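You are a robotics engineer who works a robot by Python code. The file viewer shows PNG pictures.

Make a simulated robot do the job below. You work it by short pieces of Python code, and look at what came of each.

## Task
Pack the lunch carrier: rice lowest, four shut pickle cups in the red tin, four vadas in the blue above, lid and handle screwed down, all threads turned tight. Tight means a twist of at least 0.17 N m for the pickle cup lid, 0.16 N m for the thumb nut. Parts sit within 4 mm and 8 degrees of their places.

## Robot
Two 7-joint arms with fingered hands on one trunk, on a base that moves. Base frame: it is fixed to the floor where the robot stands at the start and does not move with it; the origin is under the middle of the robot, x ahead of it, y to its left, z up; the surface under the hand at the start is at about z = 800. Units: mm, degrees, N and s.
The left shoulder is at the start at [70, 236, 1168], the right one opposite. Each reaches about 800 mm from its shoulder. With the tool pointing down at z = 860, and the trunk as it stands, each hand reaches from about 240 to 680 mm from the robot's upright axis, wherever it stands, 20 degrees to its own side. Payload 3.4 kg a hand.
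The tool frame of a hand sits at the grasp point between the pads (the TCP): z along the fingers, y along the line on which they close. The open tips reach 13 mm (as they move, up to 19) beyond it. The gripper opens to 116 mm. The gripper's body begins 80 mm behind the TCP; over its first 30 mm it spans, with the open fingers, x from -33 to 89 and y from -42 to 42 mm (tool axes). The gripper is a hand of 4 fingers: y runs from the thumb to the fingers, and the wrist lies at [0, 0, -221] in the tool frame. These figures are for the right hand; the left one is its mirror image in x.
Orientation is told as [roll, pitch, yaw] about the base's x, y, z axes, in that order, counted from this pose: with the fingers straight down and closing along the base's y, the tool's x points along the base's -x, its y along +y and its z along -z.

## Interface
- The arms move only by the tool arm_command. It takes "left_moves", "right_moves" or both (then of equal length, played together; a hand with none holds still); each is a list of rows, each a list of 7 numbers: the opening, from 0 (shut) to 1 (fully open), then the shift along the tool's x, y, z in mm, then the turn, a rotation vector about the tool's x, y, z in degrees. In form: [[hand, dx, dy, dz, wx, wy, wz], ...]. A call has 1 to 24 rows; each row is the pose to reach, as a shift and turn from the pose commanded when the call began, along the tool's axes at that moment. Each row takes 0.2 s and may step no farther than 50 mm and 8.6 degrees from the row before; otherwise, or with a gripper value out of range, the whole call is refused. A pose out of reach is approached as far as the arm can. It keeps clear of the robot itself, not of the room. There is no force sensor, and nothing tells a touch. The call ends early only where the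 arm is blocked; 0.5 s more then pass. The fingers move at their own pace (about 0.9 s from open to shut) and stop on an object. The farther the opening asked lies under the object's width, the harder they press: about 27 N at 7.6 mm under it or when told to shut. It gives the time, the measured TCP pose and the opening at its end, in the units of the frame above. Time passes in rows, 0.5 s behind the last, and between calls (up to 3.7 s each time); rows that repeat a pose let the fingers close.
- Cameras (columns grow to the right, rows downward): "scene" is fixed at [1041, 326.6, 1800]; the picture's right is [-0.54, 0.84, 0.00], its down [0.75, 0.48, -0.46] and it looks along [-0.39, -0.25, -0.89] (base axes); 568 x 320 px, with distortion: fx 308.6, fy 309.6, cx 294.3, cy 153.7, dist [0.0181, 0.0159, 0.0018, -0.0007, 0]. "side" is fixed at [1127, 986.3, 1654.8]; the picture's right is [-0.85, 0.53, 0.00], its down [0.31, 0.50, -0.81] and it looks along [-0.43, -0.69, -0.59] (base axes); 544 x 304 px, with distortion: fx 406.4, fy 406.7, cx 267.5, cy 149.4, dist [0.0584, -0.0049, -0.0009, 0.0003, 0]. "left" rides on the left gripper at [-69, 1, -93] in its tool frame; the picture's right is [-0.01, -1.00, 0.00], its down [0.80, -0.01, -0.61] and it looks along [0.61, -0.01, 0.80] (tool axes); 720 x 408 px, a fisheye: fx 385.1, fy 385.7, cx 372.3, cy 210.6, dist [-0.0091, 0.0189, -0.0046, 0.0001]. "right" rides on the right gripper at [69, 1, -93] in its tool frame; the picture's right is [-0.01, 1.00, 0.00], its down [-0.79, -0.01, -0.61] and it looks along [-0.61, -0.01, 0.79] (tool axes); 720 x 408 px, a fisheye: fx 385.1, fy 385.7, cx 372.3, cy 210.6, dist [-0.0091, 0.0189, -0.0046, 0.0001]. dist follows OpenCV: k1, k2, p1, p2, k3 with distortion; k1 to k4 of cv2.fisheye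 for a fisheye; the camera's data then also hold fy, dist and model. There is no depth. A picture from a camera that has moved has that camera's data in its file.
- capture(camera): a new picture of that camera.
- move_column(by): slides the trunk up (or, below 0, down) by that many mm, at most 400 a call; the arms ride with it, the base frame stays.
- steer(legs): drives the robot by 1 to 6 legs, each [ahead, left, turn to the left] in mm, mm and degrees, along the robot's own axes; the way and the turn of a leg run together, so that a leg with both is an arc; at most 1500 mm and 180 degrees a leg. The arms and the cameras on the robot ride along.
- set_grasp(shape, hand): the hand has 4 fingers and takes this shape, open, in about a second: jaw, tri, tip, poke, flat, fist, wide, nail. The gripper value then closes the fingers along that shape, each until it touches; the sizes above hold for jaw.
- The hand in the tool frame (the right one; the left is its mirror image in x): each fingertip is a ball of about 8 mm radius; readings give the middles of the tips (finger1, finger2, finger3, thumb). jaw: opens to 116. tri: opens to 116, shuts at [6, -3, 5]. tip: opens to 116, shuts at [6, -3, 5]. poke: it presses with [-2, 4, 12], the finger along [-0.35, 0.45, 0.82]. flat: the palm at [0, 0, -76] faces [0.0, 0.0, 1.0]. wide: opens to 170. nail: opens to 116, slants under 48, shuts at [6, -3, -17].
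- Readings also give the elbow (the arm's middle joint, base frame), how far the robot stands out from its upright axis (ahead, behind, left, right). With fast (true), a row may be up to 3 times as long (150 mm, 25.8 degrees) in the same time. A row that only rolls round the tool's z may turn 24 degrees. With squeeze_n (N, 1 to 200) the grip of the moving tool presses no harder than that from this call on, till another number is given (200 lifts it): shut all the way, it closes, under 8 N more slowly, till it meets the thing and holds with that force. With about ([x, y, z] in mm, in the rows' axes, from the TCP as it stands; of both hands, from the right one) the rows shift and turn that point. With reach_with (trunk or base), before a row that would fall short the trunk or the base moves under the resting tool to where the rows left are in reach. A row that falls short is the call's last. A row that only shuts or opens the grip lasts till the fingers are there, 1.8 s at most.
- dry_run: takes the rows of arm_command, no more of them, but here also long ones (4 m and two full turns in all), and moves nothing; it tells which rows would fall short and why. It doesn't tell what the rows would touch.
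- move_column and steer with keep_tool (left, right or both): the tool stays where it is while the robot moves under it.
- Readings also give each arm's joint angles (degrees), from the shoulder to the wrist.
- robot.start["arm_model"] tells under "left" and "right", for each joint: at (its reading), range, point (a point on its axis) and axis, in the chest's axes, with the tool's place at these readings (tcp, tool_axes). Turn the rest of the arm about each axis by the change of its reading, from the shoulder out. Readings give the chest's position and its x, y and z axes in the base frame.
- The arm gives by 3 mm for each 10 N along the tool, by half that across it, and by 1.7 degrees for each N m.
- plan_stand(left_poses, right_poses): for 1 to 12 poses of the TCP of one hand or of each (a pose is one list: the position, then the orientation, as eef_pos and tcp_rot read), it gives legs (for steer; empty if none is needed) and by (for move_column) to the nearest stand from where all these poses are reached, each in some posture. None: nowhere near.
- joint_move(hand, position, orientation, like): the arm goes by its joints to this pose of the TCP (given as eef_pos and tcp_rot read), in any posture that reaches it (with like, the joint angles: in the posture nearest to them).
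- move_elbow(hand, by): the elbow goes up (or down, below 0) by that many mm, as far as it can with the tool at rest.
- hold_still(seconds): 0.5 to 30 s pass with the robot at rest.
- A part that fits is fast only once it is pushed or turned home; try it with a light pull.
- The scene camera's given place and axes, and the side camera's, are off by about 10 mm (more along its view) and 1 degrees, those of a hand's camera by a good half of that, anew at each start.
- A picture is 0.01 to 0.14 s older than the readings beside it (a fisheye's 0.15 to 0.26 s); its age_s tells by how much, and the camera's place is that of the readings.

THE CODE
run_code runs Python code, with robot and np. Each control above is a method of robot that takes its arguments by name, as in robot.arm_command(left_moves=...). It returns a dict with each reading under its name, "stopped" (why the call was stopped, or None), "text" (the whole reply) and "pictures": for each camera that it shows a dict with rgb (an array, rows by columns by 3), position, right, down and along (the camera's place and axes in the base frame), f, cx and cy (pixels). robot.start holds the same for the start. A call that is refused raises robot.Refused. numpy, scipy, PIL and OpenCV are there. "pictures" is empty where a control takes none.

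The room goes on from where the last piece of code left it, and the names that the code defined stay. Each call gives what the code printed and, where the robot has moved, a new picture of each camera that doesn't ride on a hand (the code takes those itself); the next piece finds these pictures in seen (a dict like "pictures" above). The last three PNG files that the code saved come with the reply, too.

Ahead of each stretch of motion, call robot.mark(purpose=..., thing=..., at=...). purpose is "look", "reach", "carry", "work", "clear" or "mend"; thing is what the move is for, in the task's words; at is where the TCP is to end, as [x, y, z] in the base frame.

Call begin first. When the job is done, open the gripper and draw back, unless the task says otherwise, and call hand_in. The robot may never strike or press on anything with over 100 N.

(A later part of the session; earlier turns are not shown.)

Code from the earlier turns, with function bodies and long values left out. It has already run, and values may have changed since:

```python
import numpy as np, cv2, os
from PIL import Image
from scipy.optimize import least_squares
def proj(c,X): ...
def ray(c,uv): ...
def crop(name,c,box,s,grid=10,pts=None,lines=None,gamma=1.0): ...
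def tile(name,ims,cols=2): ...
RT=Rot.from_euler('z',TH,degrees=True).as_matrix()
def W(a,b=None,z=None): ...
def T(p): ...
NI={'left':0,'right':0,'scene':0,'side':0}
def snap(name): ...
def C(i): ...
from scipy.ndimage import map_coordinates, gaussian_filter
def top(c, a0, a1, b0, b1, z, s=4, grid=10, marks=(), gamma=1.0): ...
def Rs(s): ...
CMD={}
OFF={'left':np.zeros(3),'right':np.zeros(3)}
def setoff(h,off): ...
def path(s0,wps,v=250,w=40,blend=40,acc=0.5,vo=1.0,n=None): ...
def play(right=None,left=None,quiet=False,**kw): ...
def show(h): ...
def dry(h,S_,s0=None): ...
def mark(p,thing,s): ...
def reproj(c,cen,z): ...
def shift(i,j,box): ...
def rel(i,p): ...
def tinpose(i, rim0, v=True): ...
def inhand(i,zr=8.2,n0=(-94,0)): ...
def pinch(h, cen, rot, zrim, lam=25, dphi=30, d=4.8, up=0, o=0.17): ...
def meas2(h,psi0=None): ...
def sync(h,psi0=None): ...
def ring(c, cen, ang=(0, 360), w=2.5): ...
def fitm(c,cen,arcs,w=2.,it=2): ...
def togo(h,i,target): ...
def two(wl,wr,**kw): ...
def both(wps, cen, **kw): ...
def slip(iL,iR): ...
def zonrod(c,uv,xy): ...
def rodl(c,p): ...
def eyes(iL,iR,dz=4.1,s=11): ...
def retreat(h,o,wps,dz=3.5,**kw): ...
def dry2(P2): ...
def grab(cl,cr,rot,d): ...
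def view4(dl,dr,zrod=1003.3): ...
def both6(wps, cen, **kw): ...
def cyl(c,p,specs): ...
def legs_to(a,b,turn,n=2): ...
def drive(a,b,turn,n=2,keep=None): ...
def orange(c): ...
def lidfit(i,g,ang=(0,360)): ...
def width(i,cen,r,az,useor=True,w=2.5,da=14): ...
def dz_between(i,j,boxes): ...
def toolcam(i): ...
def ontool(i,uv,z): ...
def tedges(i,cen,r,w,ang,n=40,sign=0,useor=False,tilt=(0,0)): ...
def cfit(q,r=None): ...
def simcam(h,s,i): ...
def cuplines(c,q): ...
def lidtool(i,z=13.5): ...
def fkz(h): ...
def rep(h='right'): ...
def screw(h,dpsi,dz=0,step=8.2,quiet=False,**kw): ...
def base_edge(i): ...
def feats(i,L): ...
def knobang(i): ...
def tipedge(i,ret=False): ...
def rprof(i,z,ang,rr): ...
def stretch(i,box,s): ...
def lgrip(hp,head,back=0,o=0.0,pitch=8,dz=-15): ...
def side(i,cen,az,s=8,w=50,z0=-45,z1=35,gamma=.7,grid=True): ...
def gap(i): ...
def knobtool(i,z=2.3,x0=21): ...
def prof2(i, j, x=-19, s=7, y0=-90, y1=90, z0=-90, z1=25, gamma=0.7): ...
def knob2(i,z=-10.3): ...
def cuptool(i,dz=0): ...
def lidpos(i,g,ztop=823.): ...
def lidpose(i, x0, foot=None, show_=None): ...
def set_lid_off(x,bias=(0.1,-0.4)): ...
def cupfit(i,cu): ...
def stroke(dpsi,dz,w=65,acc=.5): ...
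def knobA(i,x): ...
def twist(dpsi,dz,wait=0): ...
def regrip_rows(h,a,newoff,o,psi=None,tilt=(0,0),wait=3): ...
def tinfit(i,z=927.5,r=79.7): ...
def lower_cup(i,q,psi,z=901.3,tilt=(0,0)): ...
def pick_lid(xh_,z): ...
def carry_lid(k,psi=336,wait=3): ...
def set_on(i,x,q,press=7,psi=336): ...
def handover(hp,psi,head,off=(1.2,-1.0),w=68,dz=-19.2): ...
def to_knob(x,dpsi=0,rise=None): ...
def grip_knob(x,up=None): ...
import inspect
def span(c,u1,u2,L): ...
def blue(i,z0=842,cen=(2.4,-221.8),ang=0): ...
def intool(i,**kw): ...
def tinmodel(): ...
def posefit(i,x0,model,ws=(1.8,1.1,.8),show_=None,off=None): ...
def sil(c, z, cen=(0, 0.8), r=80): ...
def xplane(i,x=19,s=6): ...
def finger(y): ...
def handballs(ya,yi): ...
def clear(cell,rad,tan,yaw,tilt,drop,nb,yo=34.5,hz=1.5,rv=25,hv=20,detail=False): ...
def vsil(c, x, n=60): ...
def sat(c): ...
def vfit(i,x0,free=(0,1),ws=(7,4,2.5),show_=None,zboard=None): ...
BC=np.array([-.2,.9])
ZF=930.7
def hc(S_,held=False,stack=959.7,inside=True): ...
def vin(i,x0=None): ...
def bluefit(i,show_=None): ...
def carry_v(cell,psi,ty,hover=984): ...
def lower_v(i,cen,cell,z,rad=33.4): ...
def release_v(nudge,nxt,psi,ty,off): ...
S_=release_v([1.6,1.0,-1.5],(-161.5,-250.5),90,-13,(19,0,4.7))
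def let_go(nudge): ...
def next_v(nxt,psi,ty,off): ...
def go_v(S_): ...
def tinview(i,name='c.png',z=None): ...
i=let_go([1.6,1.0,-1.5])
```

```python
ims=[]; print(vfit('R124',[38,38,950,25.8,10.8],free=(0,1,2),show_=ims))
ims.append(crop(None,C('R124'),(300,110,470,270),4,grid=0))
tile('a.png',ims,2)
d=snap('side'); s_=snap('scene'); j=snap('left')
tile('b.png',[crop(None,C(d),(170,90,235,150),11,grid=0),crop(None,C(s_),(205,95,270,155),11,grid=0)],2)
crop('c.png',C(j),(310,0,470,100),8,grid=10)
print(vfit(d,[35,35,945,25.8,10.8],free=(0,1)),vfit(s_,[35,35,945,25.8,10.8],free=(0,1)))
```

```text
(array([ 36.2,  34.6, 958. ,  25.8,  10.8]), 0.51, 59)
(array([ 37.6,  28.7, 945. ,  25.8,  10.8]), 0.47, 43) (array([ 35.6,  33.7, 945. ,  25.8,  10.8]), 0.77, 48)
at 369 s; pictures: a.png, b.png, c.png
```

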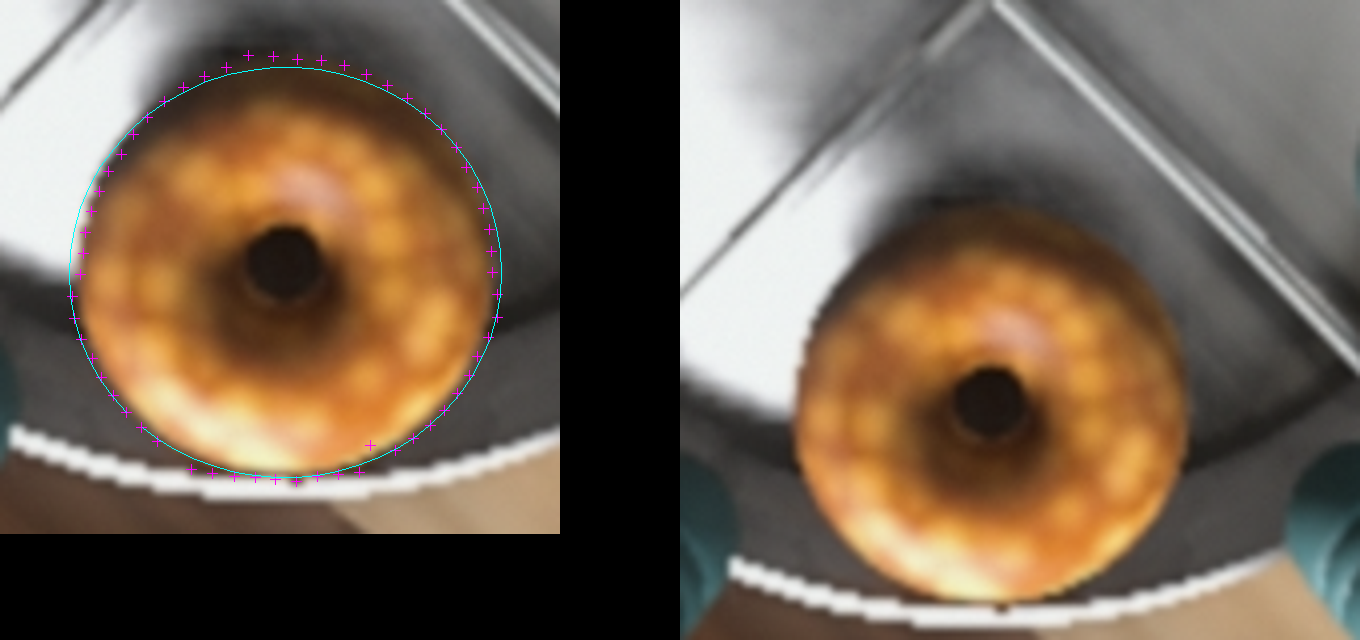

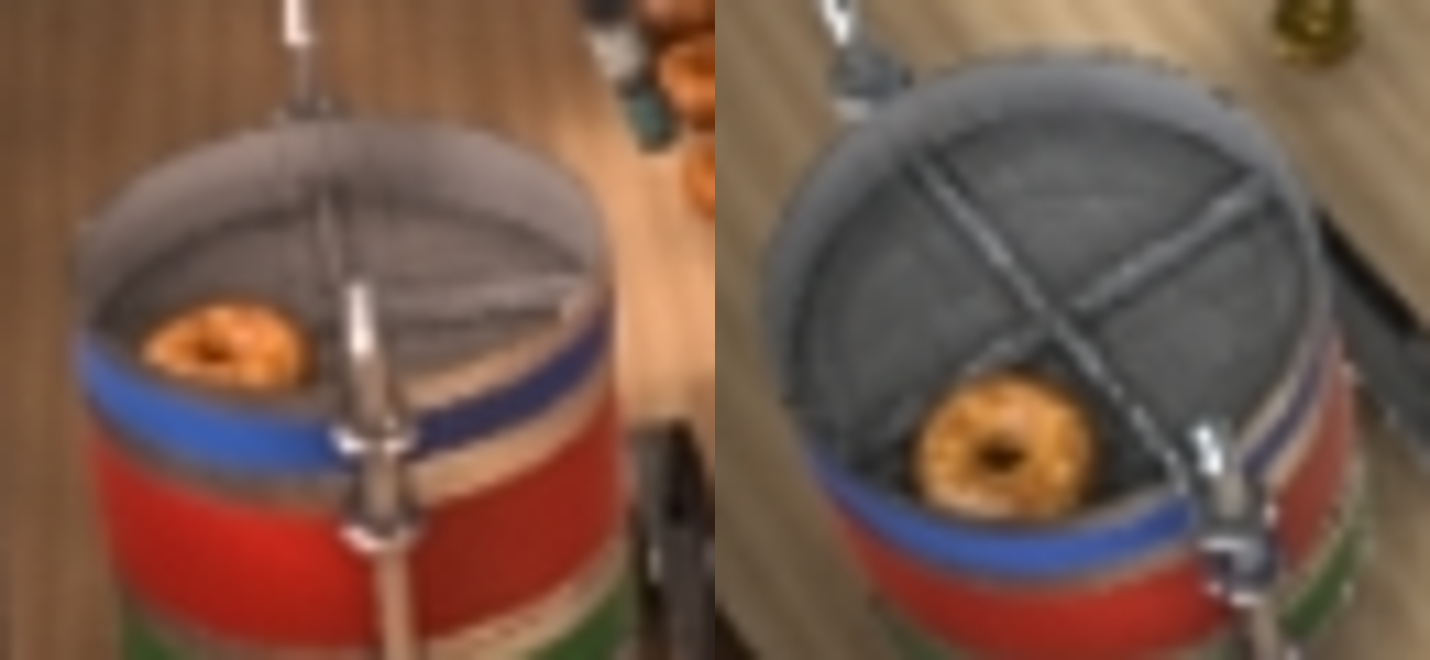

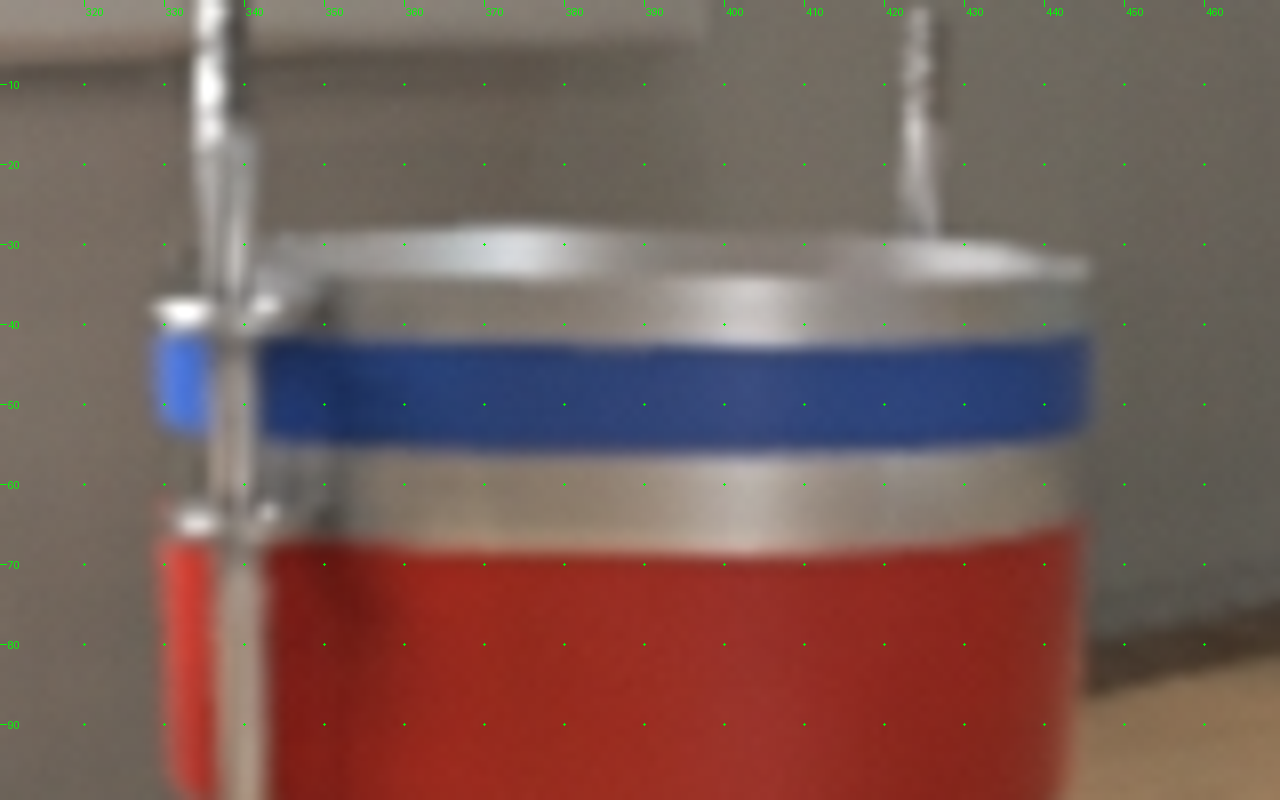

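```python
def pick_v(i,q,z=823.0):
    g=CMD['right'].copy(); tg=togo('right',i,[q[0],q[1],z,*g[3:]]); tg[3:]=g[3:]; print(tg)
    S_=path(g,[[tg[0],tg[1],843],tg],v=85,blend=6,acc=.4); s=tg.copy(); s[6]=.25
    play(right=np.vstack([S_,[tg,s]]),squeeze_n=10); rep(); j='R%d'%NI['right']; x,im=vin(j); im.save('a.png'); Image.fromarray(C(j)['rgb']).resize((1440,816)).save('b.png'); return j
i=pick_v('R125',(-163.5,-250.0),822.6)
```

```text
[-163.22 -250.25  822.58   90.      0.    -13.      0.35]
right R126 t 371.3 meas [-162.61 -251.18  822.96   89.74    0.04  -13.08] err [ 0.61 -0.93  0.39 -0.26  0.04 -0.08] w 41.0 
  q [-50.2, 37.5, 52.0, 121.1, -109.1, 92.8, 18.4] elbow [-464. -349. 1025.] chest z 1168.9 
  tips [[19.3, 31.7, 5.2], [-18.6, 22.4, 3.2], [-19.1, -20.3, 3.3], [19.2, -29.9, 3.4]]
  cmd [-163.22 -250.25  822.58   90.      0.    -13.      0.25] read [-164.55 -251.96  821.82   89.8     0.    -13.1 ] fk [-167.  -252.3  822.6] [160.0, -190.0]
vada (array([-162.9, -249.4,  821.7,   25.8,   10.8]), 0.11, 60) minus pinch [-0.3  1.8 -1.3]
at 371 s; pictures: scene, side, a.png, b.png
```

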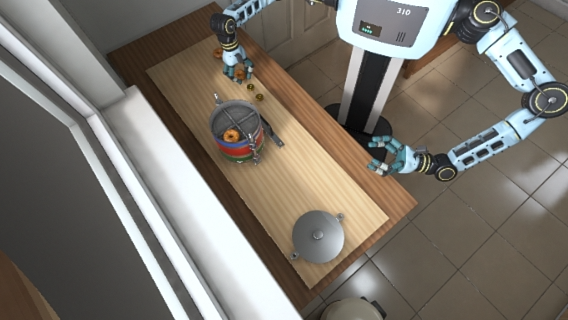

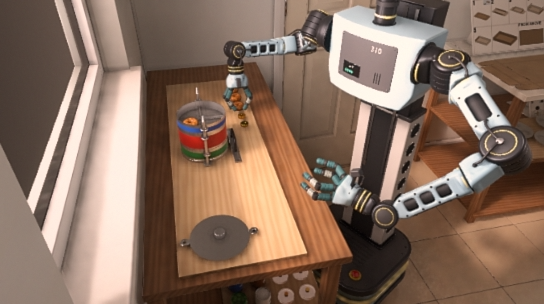

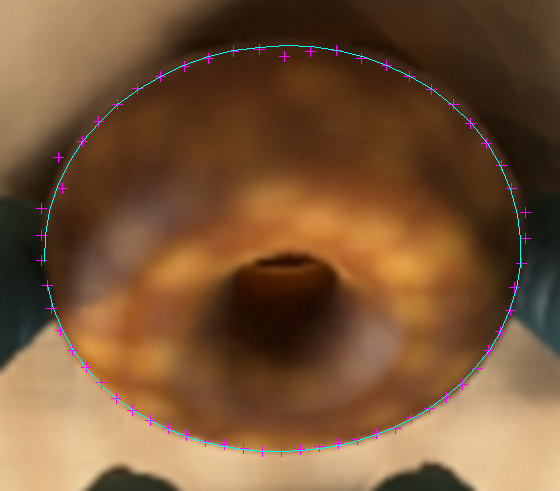

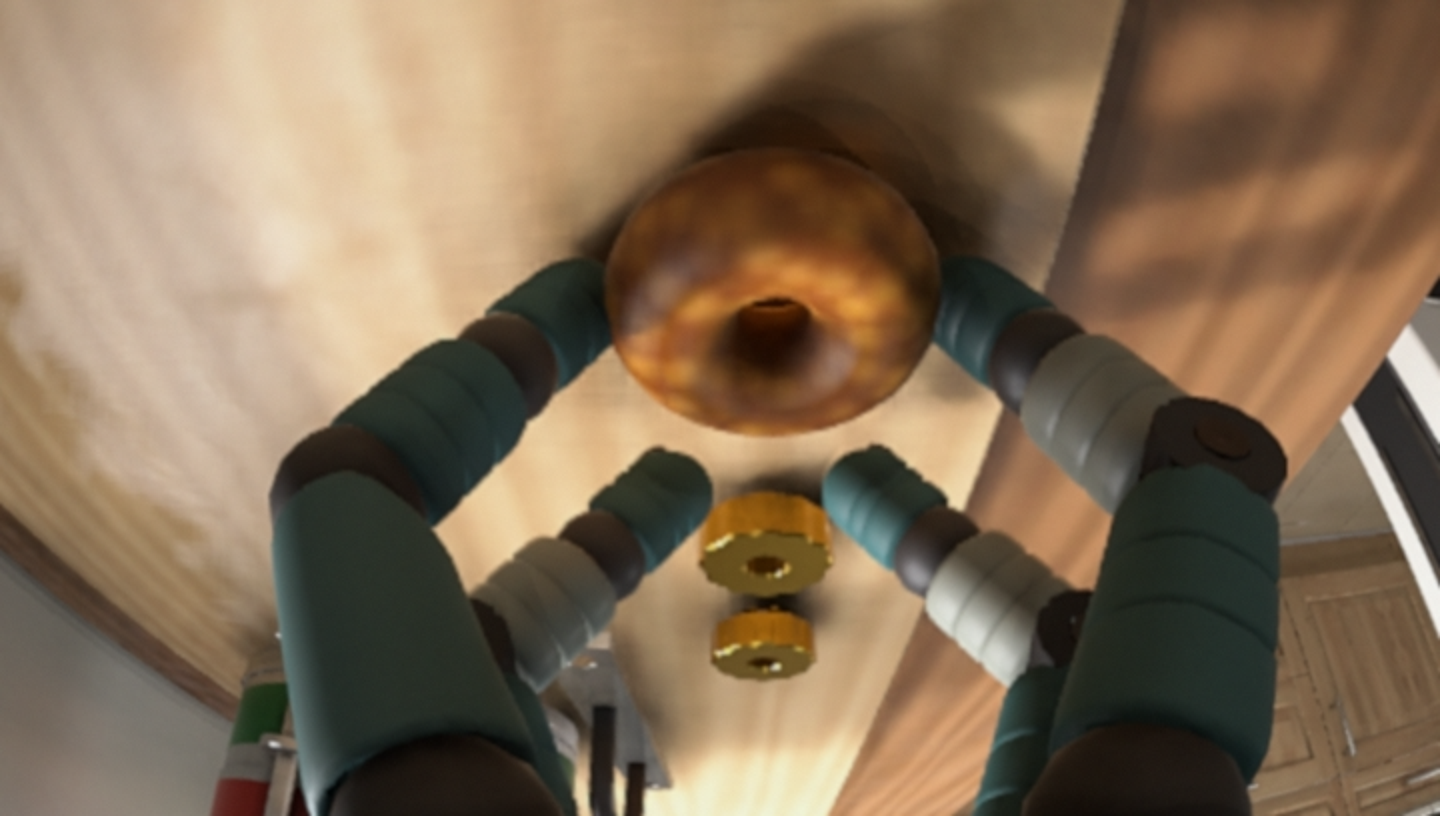

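```python
def cross(i,z=None,x0=None):
    # the rib cross in the plan view, by symmetry of the brightness profile across each rib
    c=C(i); z=z or ZF+8.2; x0=np.array(BC if x0 is None else x0,float); out=[]
    g=gaussian_filter(c['rgb'].mean(2),.5); t=np.arange(-7,7.01,.1); u=np.r_[np.arange(-22,-4,1.),np.arange(5,23,1.)]
    for k in(0,1):
        Pn=np.zeros((len(u),len(t),3)); Pn[...,2]=z; Pn[...,k]=x0[k]+t; Pn[...,1-k]=x0[1-k]+u[:,None]
        uv=proj(c,W(Pn.reshape(-1,3))); V=map_coordinates(g,[uv[:,1],uv[:,0]],order=3,mode='nearest').reshape(len(u),-1)
        V=np.median(V-V.mean(1,keepdims=True),0); s=V[14:-14]*0
        for d in range(-8,9): s=s+V[14+d:len(V)-14+d]/17
        s-=(V[:-28]+V[28:])/2*0+ (np.roll(V,22)+np.roll(V,-22))[14:-14]/2; out.append(x0[k]+t[14:-14][s.argmax()])
    return np.round(out,1)
def do_carry(cell,psi,ty):
    S_=carry_v(cell,psi,ty)
    if dry2(dict(right=S_)):
        mark('carry','vada',[*S_[-1][:2],945])
        play(right=S_); rep(); i='R%d'%NI['right']; x,im=vin(i); print(bluefit(i),cross(i)); tinview(i,'a.png',ZF+8.2); Image.fromarray(C(i)['rgb']).resize((1440,816)).save('b.png'); return i
print(cross('R122'),cross('R123'),cross('R124'))
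i=do_carry((-1,-1),45,-13)
```

```text
[0.7 6.5] [-0.1  0.2] [ 0.6 -0.7]
{'rod': (14.8, [-34.0, -32.0, 984.0]), 'wall': (17.2, [-34.0, -32.0, 984.0]), 'eye': (29.1, [-34.0, -32.0, 984.0]), 'board': (6.8, [-163.0, -250.0, 830.0])}
dry every row is in reach
right R127 t 374.6 meas [-31.97 -34.12 984.    44.77  -0.06 -13.03] err [ 1.53 -1.72  0.   -0.23 -0.06 -0.03] w 42.0 
  q [-47.0, 103.8, 49.0, 110.3, -84.3, 75.2, 105.9] elbow [-233. -307. 1216.] chest z 1169.2 
  tips [[19.0, 31.3, 5.2], [-19.3, 24.6, 3.6], [-18.8, -24.8, 4.5], [19.2, -29.9, 3.4]]
  cmd [-33.5  -32.4  984.    45.     0.   -13.     0.25] read [-32.83 -31.52 983.15  44.81  -0.1  -13.  ] fk [-37.4 -33.2 983.1] [60.0, -270.0]
vada (array([-31.6, -33.2, 983.8,  25.8,  10.8]), 0.25, 55) minus pinch [ 0.4  0.9 -0.2]
[(array([ -0.1 ,  -0.85, 959.7 ]), np.float64(77.7), 0.35, 152), (array([  0.85,   1.51, 959.7 ]), np.float64(80.0), 0.38, 139)] [-5.8 -4.6]
at 375 s; pictures: scene, side, a.png, b.png
```

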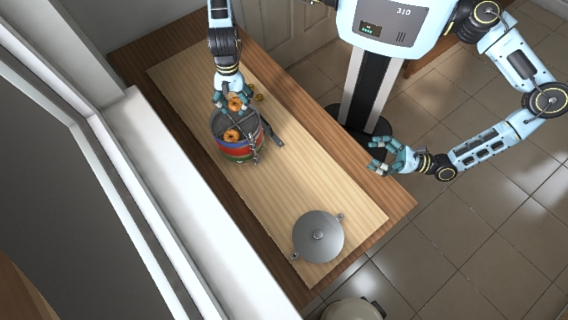

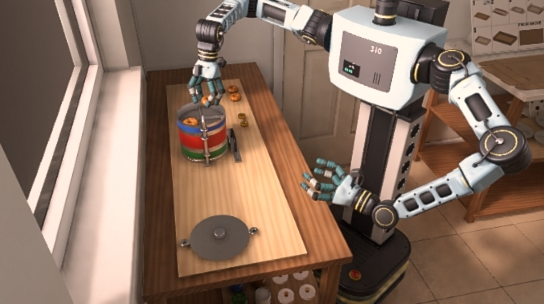

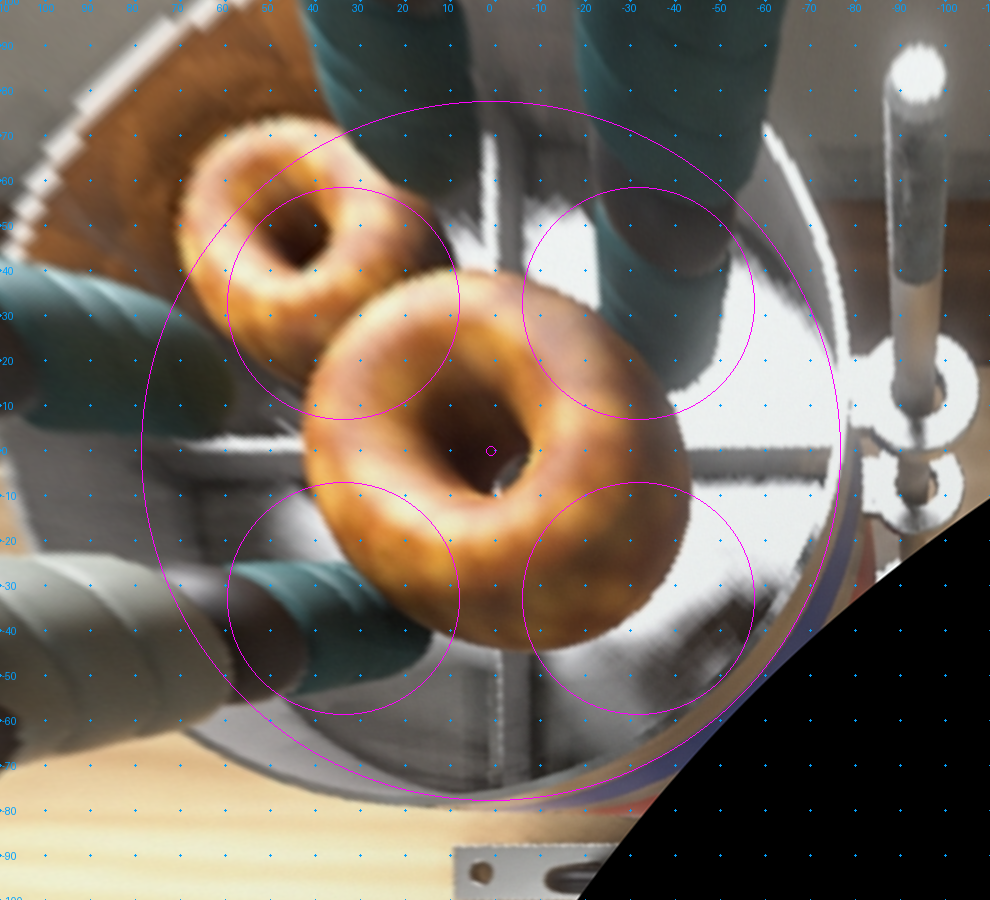

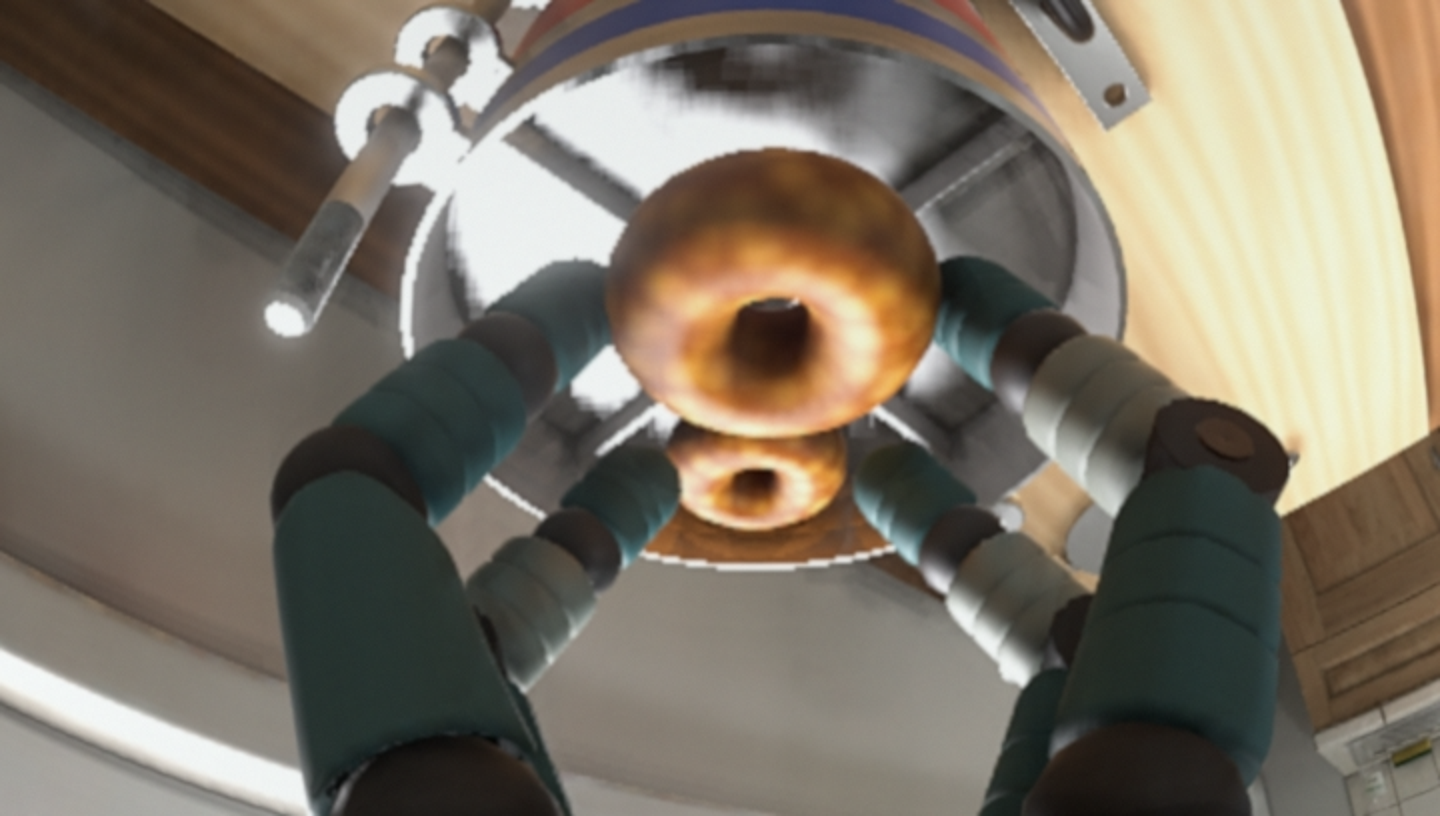

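```python
i=lower_v('R127',(.8,-.2),(-1,-1),942.8,rad=33.6)
print(bluefit(i)); Image.fromarray(C(i)['rgb']).resize((1440,816)).save('b.png'); tinview(i,'a.png',ZF+8.2)
for yo in(35,36,37):
    print(yo,clear((1,1),47.5,0,0,-13,0.5,[],yo=yo,hz=1.5,rv=25.8,hv=21.6,detail=True),clear((1,1),47.5,0,0,-13,6,[],yo=yo,hz=1.5,rv=25.8,hv=21.6,detail=True))
```

```text
[-34.33 -32.08 942.8   45.     0.   -13.     0.25]
right R128 t 376.2 meas [-34.82 -34.33 942.89  44.78   0.03 -12.94] err [-0.48 -2.25  0.09 -0.22  0.03  0.06] w 43.1 
  q [-45.1, 104.5, 40.2, 111.5, -86.3, 68.3, 106.8] elbow [-235. -302. 1215.] chest z 1167.5 
  tips [[19.0, 31.3, 5.2], [-19.4, 27.7, 4.0], [-19.0, -27.6, 4.1], [18.6, -29.8, 5.1]]
  cmd [-34.33 -32.08 942.8   45.     0.   -13.     0.25] read [-36.43 -32.73 942.65  44.81  -0.1  -13.  ] fk [-38.8 -34.  944.6] [60.0, -280.0]
vada (array([-35.8, -35.3, 944.5,  25.8,  10.8]), 0.36, 51) minus pinch [-1.  -1.   1.6]
[(array([ -0.25,  -0.24, 959.7 ]), np.float64(77.7), 0.3, 143), (array([ -0.29,  -0.13, 959.7 ]), np.float64(80.0), 0.17, 111)]
35 {'floor': 2.2, 'rib': 0.7, 'wall': 2.5, 'rod': 3.5, 'nb': 99.0} {'floor': 7.7, 'rib': 1.4, 'wall': 4.6, 'rod': 3.5, 'nb': 99.0}
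36 {'floor': 2.2, 'rib': 0.2, 'wall': 2.1, 'rod': 3.1, 'nb': 99.0} {'floor': 7.7, 'rib': 0.8, 'wall': 4.1, 'rod': 3.1, 'nb': 99.0}
37 {'floor': 2.2, 'rib': -0.5, 'wall': 1.7, 'rod': 2.6, 'nb': 99.0} {'floor': 7.7, 'rib': 0.3, 'wall': 3.6, 'rod': 2.6, 'nb': 99.0}
at 376 s; pictures: scene, side, b.png, a.png
```

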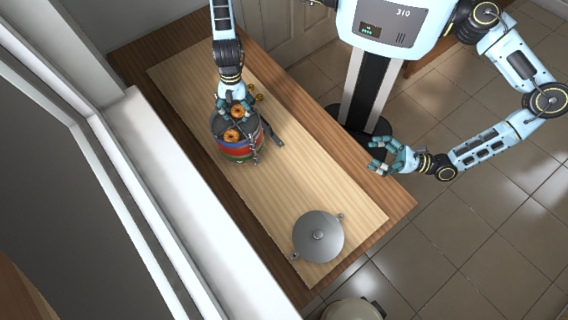

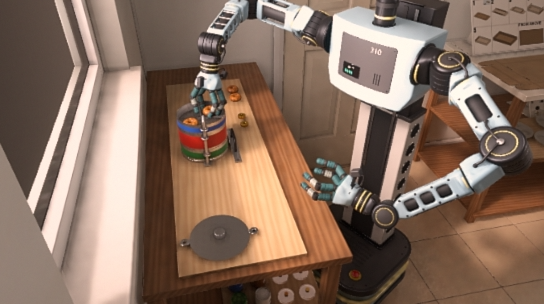

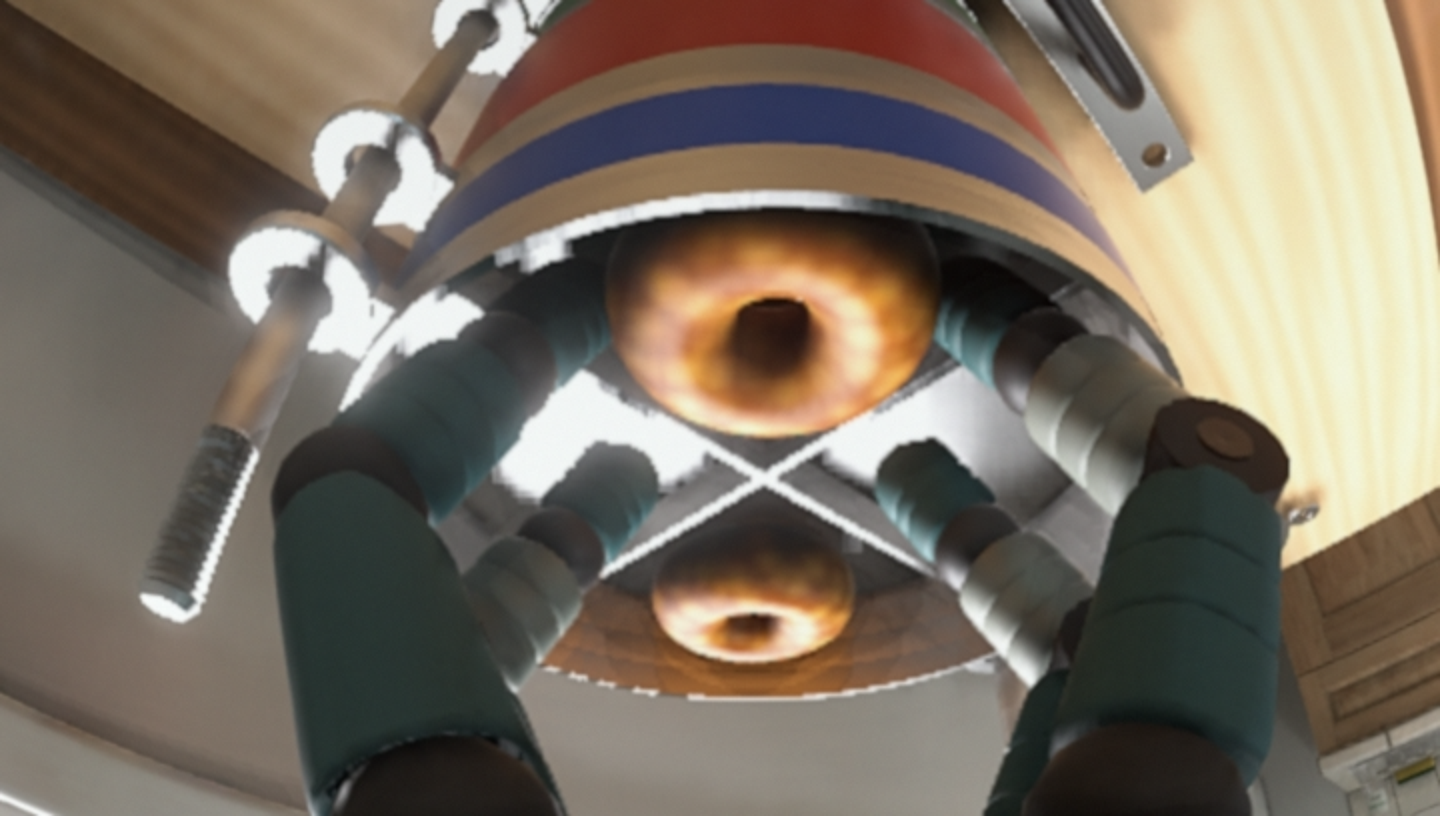

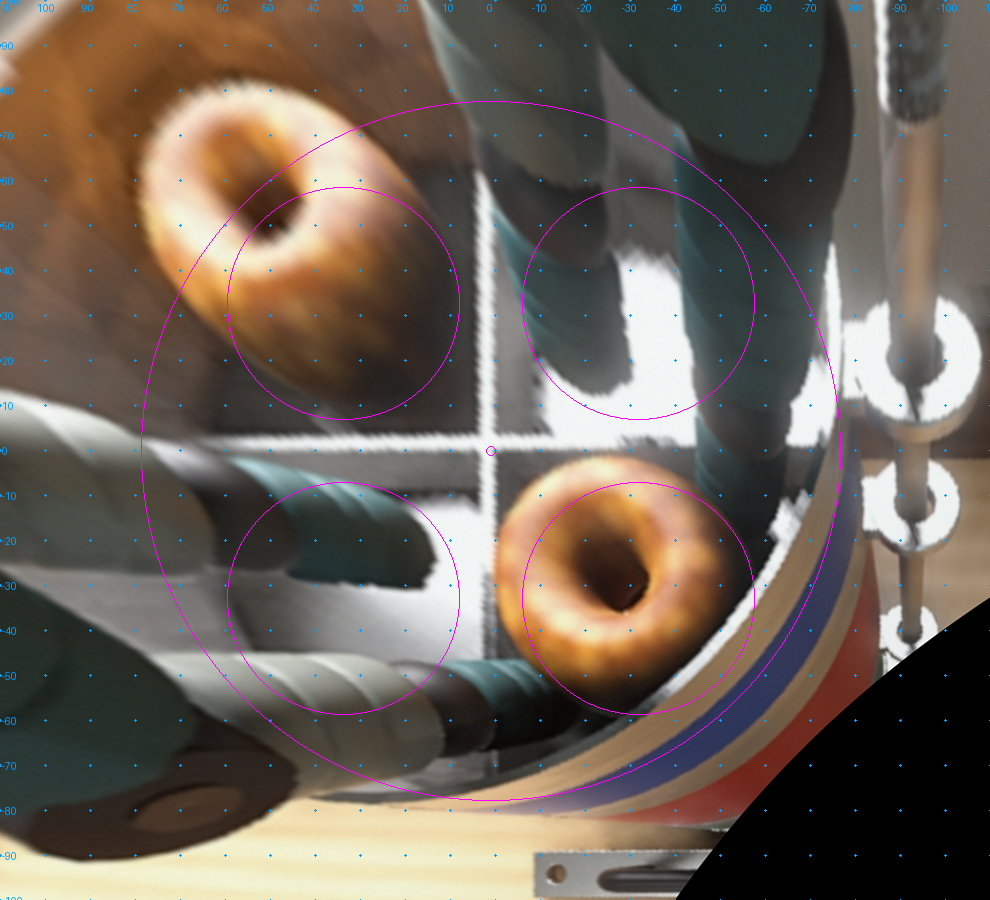

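```python
def let_go(nudge=(0,0,0),p=.342,rise=(1.5,3)):
    g=CMD['right'].copy(); a=g.copy(); a[:3]+=nudge; r1=a.copy(); r1[6]=p; r1[2]+=rise[0]; r2=r1.copy(); r2[2]=a[2]+rise[1]; up=r2.copy(); up[2]=975; e=r2.copy(); e[2]=1000; e[:2]=BC+(e[:2]-BC)*.85
    S_=np.vstack([([a,a] if np.any(nudge) else [])+[r1,r2],path(r2,[up,e],v=120,blend=12,acc=.5)]); mark('clear','vada',e); play(right=S_); return 'R%d'%NI['right']
i=let_go(); tinview(i,'a.png',ZF+10.8); ims=[]
for q in((33,33),(-33,-33)): print(vfit(i,[*q,941.5,25.8,10.8],show_=ims))
print(bluefit(i)); tile('b.png',ims)
```

```text
right R129 t 378.3 meas [ -28.14  -27.91 1001.93   44.8    -0.08  -13.05] err [ 1.07 -0.78  1.93 -0.2  -0.08 -0.05] w 57.7 
  q [-39.5, 107.3, 43.0, 108.5, -80.1, 75.1, 105.2] elbow [-230. -299. 1234.] chest z 1167.5 
  tips [[19.1, 37.7, 3.7], [-18.7, 37.2, 5.2], [-18.8, -36.4, 3.9], [19.0, -37.9, 4.9]]
(array([ 43.3,  41.8, 941.5,  25.8,  10.8]), 0.52, 53)
(array([-31.2, -29.9, 941.5,  25.8,  10.8]), 0.4, 47)
[(array([  1.16,   2.21, 959.7 ]), np.float64(77.7), 0.27, 85), (array([  0.92,   2.5 , 959.7 ]), np.float64(80.0), 0.34, 137)]
at 378 s; pictures: scene, side, a.png, b.png
```

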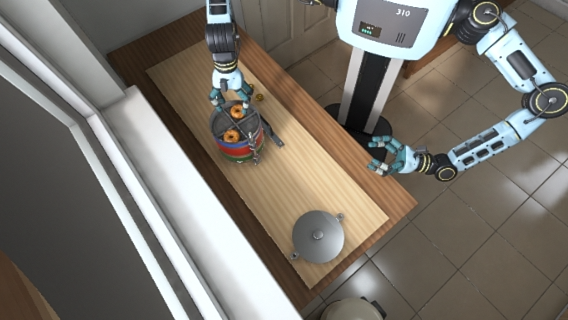

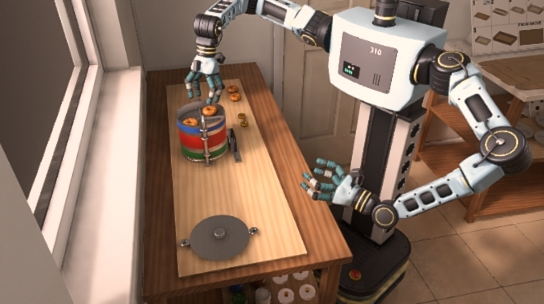

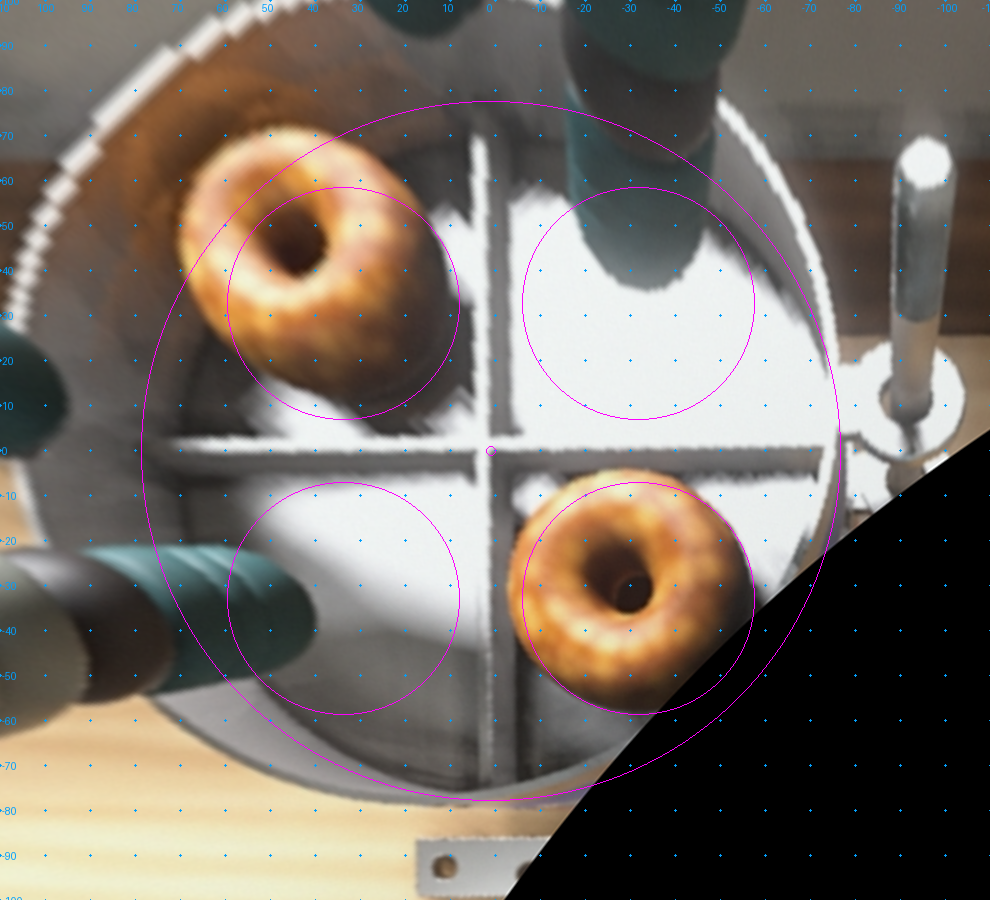

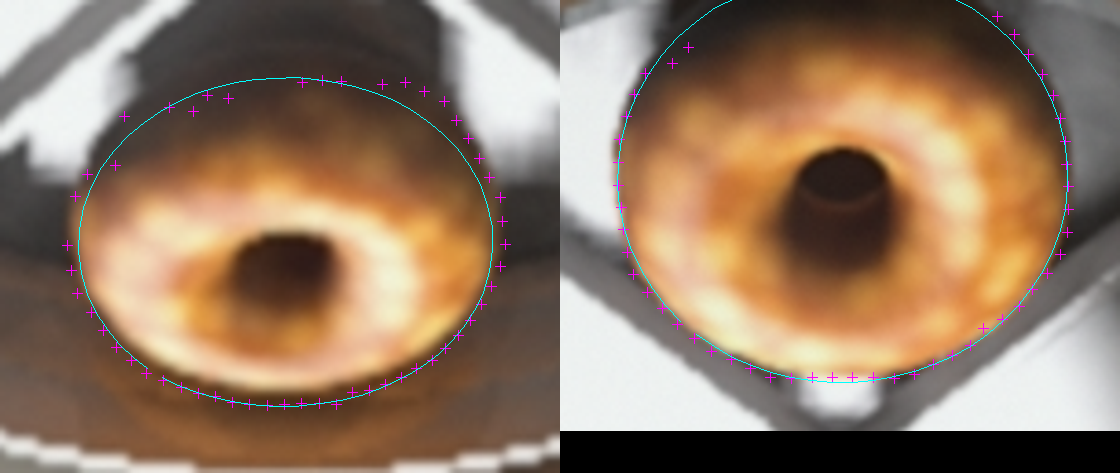

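```python
def vshow(i,x,s=7):
    c=C(i); uv=proj(c,W(vsil(c,x)[0])); lo=np.maximum(uv.min(0)-15,0).astype(int); hi=np.minimum(uv.max(0)+15,[720,408]).astype(int)
    return crop(None,c,(*lo,*hi),620/max(hi-lo),grid=0,lines=[np.vstack([uv,uv[:1]])],gamma=.6)
def vfit2(i,x0,ang,free=(0,1),ws=(5,3,1.5)):
    c=C(i); x=np.array(x0,float); img=gaussian_filter(c['rgb'][...,0].astype(float),.6); free=list(free); ph=np.arange(60)*6.; sel=((ph-ang[0])%360)<=(ang[1]-ang[0])
    for w in ws:
        P,nn=vsil(c,x); rr=np.arange(-w,w,.1); uv=proj(c,W((P[:,None]+nn[:,None]*rr[None,:,None]).reshape(-1,3)))
        V=map_coordinates(img,[uv[:,1],uv[:,0]],order=3,mode='nearest').reshape(len(P),-1); kk=(-np.gradient(V,axis=1)).argmax(1); U=uv.reshape(len(P),-1,2)[np.arange(len(P)),kk]
        ok=sel&(kk>1)&(kk<len(rr)-2); D=ray(c,U)@RT; o=T(c['position'])
        def f(y):
            z=x.copy(); z[free]=y; Q,n2=vsil(c,z); q=o+D*((Q-o)*D).sum(1)[:,None]; return ((q-Q)*n2).sum(1)[ok]
        x[free]=least_squares(f,x[free],loss='cauchy',f_scale=.5).x
    return x.round(1)
ims=[]
for i in('R127','R128','R129'):
    x=vfit2(i,[39,38,941.5,25.6,10.8],(-35,125)); print(i,x); ims.append(vshow(i,x))
x=vfit2('R129',[-31,-30,941.5,25.6,10.8],(-35,125)); print(x); ims.append(vshow('R129',x))
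tile('a.png',ims,2)
```

```text
R127 [ 39.   35.3 941.5  25.6  10.8]
R128 [ 39.2  36.3 941.5  25.6  10.8]
R129 [ 41.1  39.4 941.5  25.6  10.8]
[-31.3 -30.  941.5  25.6  10.8]
at 378 s; pictures: a.png
```

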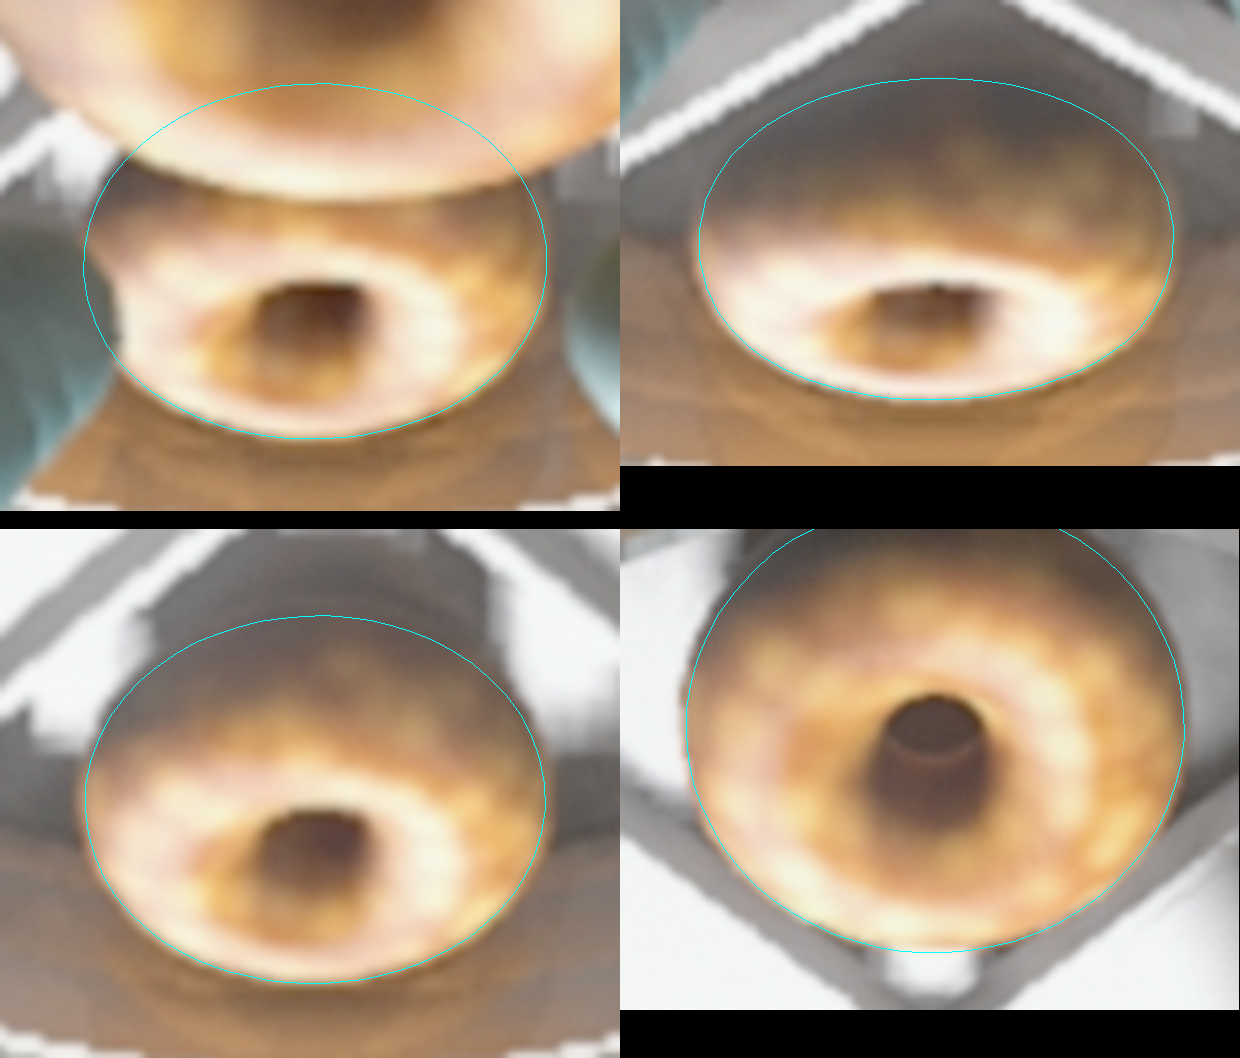

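```python
src=inspect.getsource(clear).replace('def clear(','def clear2(').replace('np.vstack([handballs(yo,yo),handballs(31,6),handballs(31,20)])','np.vstack([handballs(yo,yo),handballs(31,28)])'); exec(src)
for t_ in(0,-3,-6,-9):
    print(t_,[clear2((1,1),rad,tan,0,t_,.5,[(-1,-1)],yo=36.5,hz=1.5,rv=25.8,hv=21.6,detail=True) for rad,tan in((50.5,-1.7),(46.4,0))])
setoff('right',(-19,0,4.7)); g=CMD['right'].copy(); print(g)
e=[35.5,35.0,972,45,0,5,.338]
S_=path(g,[[30,30,1000,45,0,3],e],v=120,blend=20,acc=.5); hc(S_)
mark('mend','vada',[35.5,35,943])
if dry2(dict(right=S_)):
    play(right=S_); rep(); i='R%d'%NI['right']; ims=[]
    print(vfit(i,[37,35,941.5,25.8,10.8],free=(0,1,2),show_=ims),vfit(i,[37,35,941.5,25.8,10.8],show_=ims)); print(bluefit(i)); tile('b.png',ims); tinview(i,'a.png',ZF+9.5)
```

```text
0 [{'floor': 2.0, 'rib': 0.6, 'wall': 2.0, 'rod': 8.6, 'nb': 29.7}, {'floor': 2.0, 'rib': -0.8, 'wall': 6.2, 'rod': 10.5, 'nb': 26.8}]
-3 [{'floor': 2.0, 'rib': 0.6, 'wall': 1.3, 'rod': 7.0, 'nb': 29.9}, {'floor': 2.0, 'rib': -0.8, 'wall': 5.4, 'rod': 8.6, 'nb': 26.9}]
-6 [{'floor': 2.0, 'rib': 0.6, 'wall': 0.6, 'rod': 5.6, 'nb': 30.2}, {'floor': 2.0, 'rib': -0.8, 'wall': 4.6, 'rod': 6.8, 'nb': 27.3}]
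-9 [{'floor': 2.1, 'rib': 0.6, 'wall': -0.0, 'rod': 4.5, 'nb': 30.7}, {'floor': 2.1, 'rib': -0.8, 'wall': 3.8, 'rod': 5.2, 'nb': 27.8}]
[  -3.03   -0.95 1008.55   45.      0.    -13.      0.34]
{'rod': (9.9, [36.0, 35.0, 972.0]), 'wall': (11.8, [36.0, 35.0, 972.0]), 'eye': (18.2, [36.0, 35.0, 972.0]), 'board': (150.2, [36.0, 35.0, 972.0])}
dry every row is in reach
right R130 t 379.9 meas [ 37.    33.   970.37  45.27   0.08   4.83] err [ 1.5  -2.   -1.63  0.27  0.08 -0.17] w 57.7 
  q [-59.7, 134.2, 47.5, 77.5, -64.5, 81.2, 95.4] elbow [-175. -178. 1256.] chest z 1170.3 
  tips [[19.1, 37.7, 3.7], [-18.7, 37.2, 5.2], [-18.8, -36.4, 3.9], [19.0, -37.9, 4.9]]
  cmd [ 35.5   35.   972.    45.     0.     5.     0.34] read [ 35.57  34.09 970.69  45.1    0.     4.9 ] fk [ 32.5  33.1 971.7] [80.0, -270.0]
(array([ 38.1,  35. , 943.6,  25.8,  10.8]), 0.11, 59) (array([ 39.1,  36.2, 941.5,  25.8,  10.8]), 0.31, 59)
[(array([  0.83,   0.97, 959.7 ]), np.float64(77.7), 0.22, 110), (array([  1.23,   1.26, 959.7 ]), np.float64(80.0), 0.26, 107)]
at 380 s; pictures: scene, side, b.png, a.png
```

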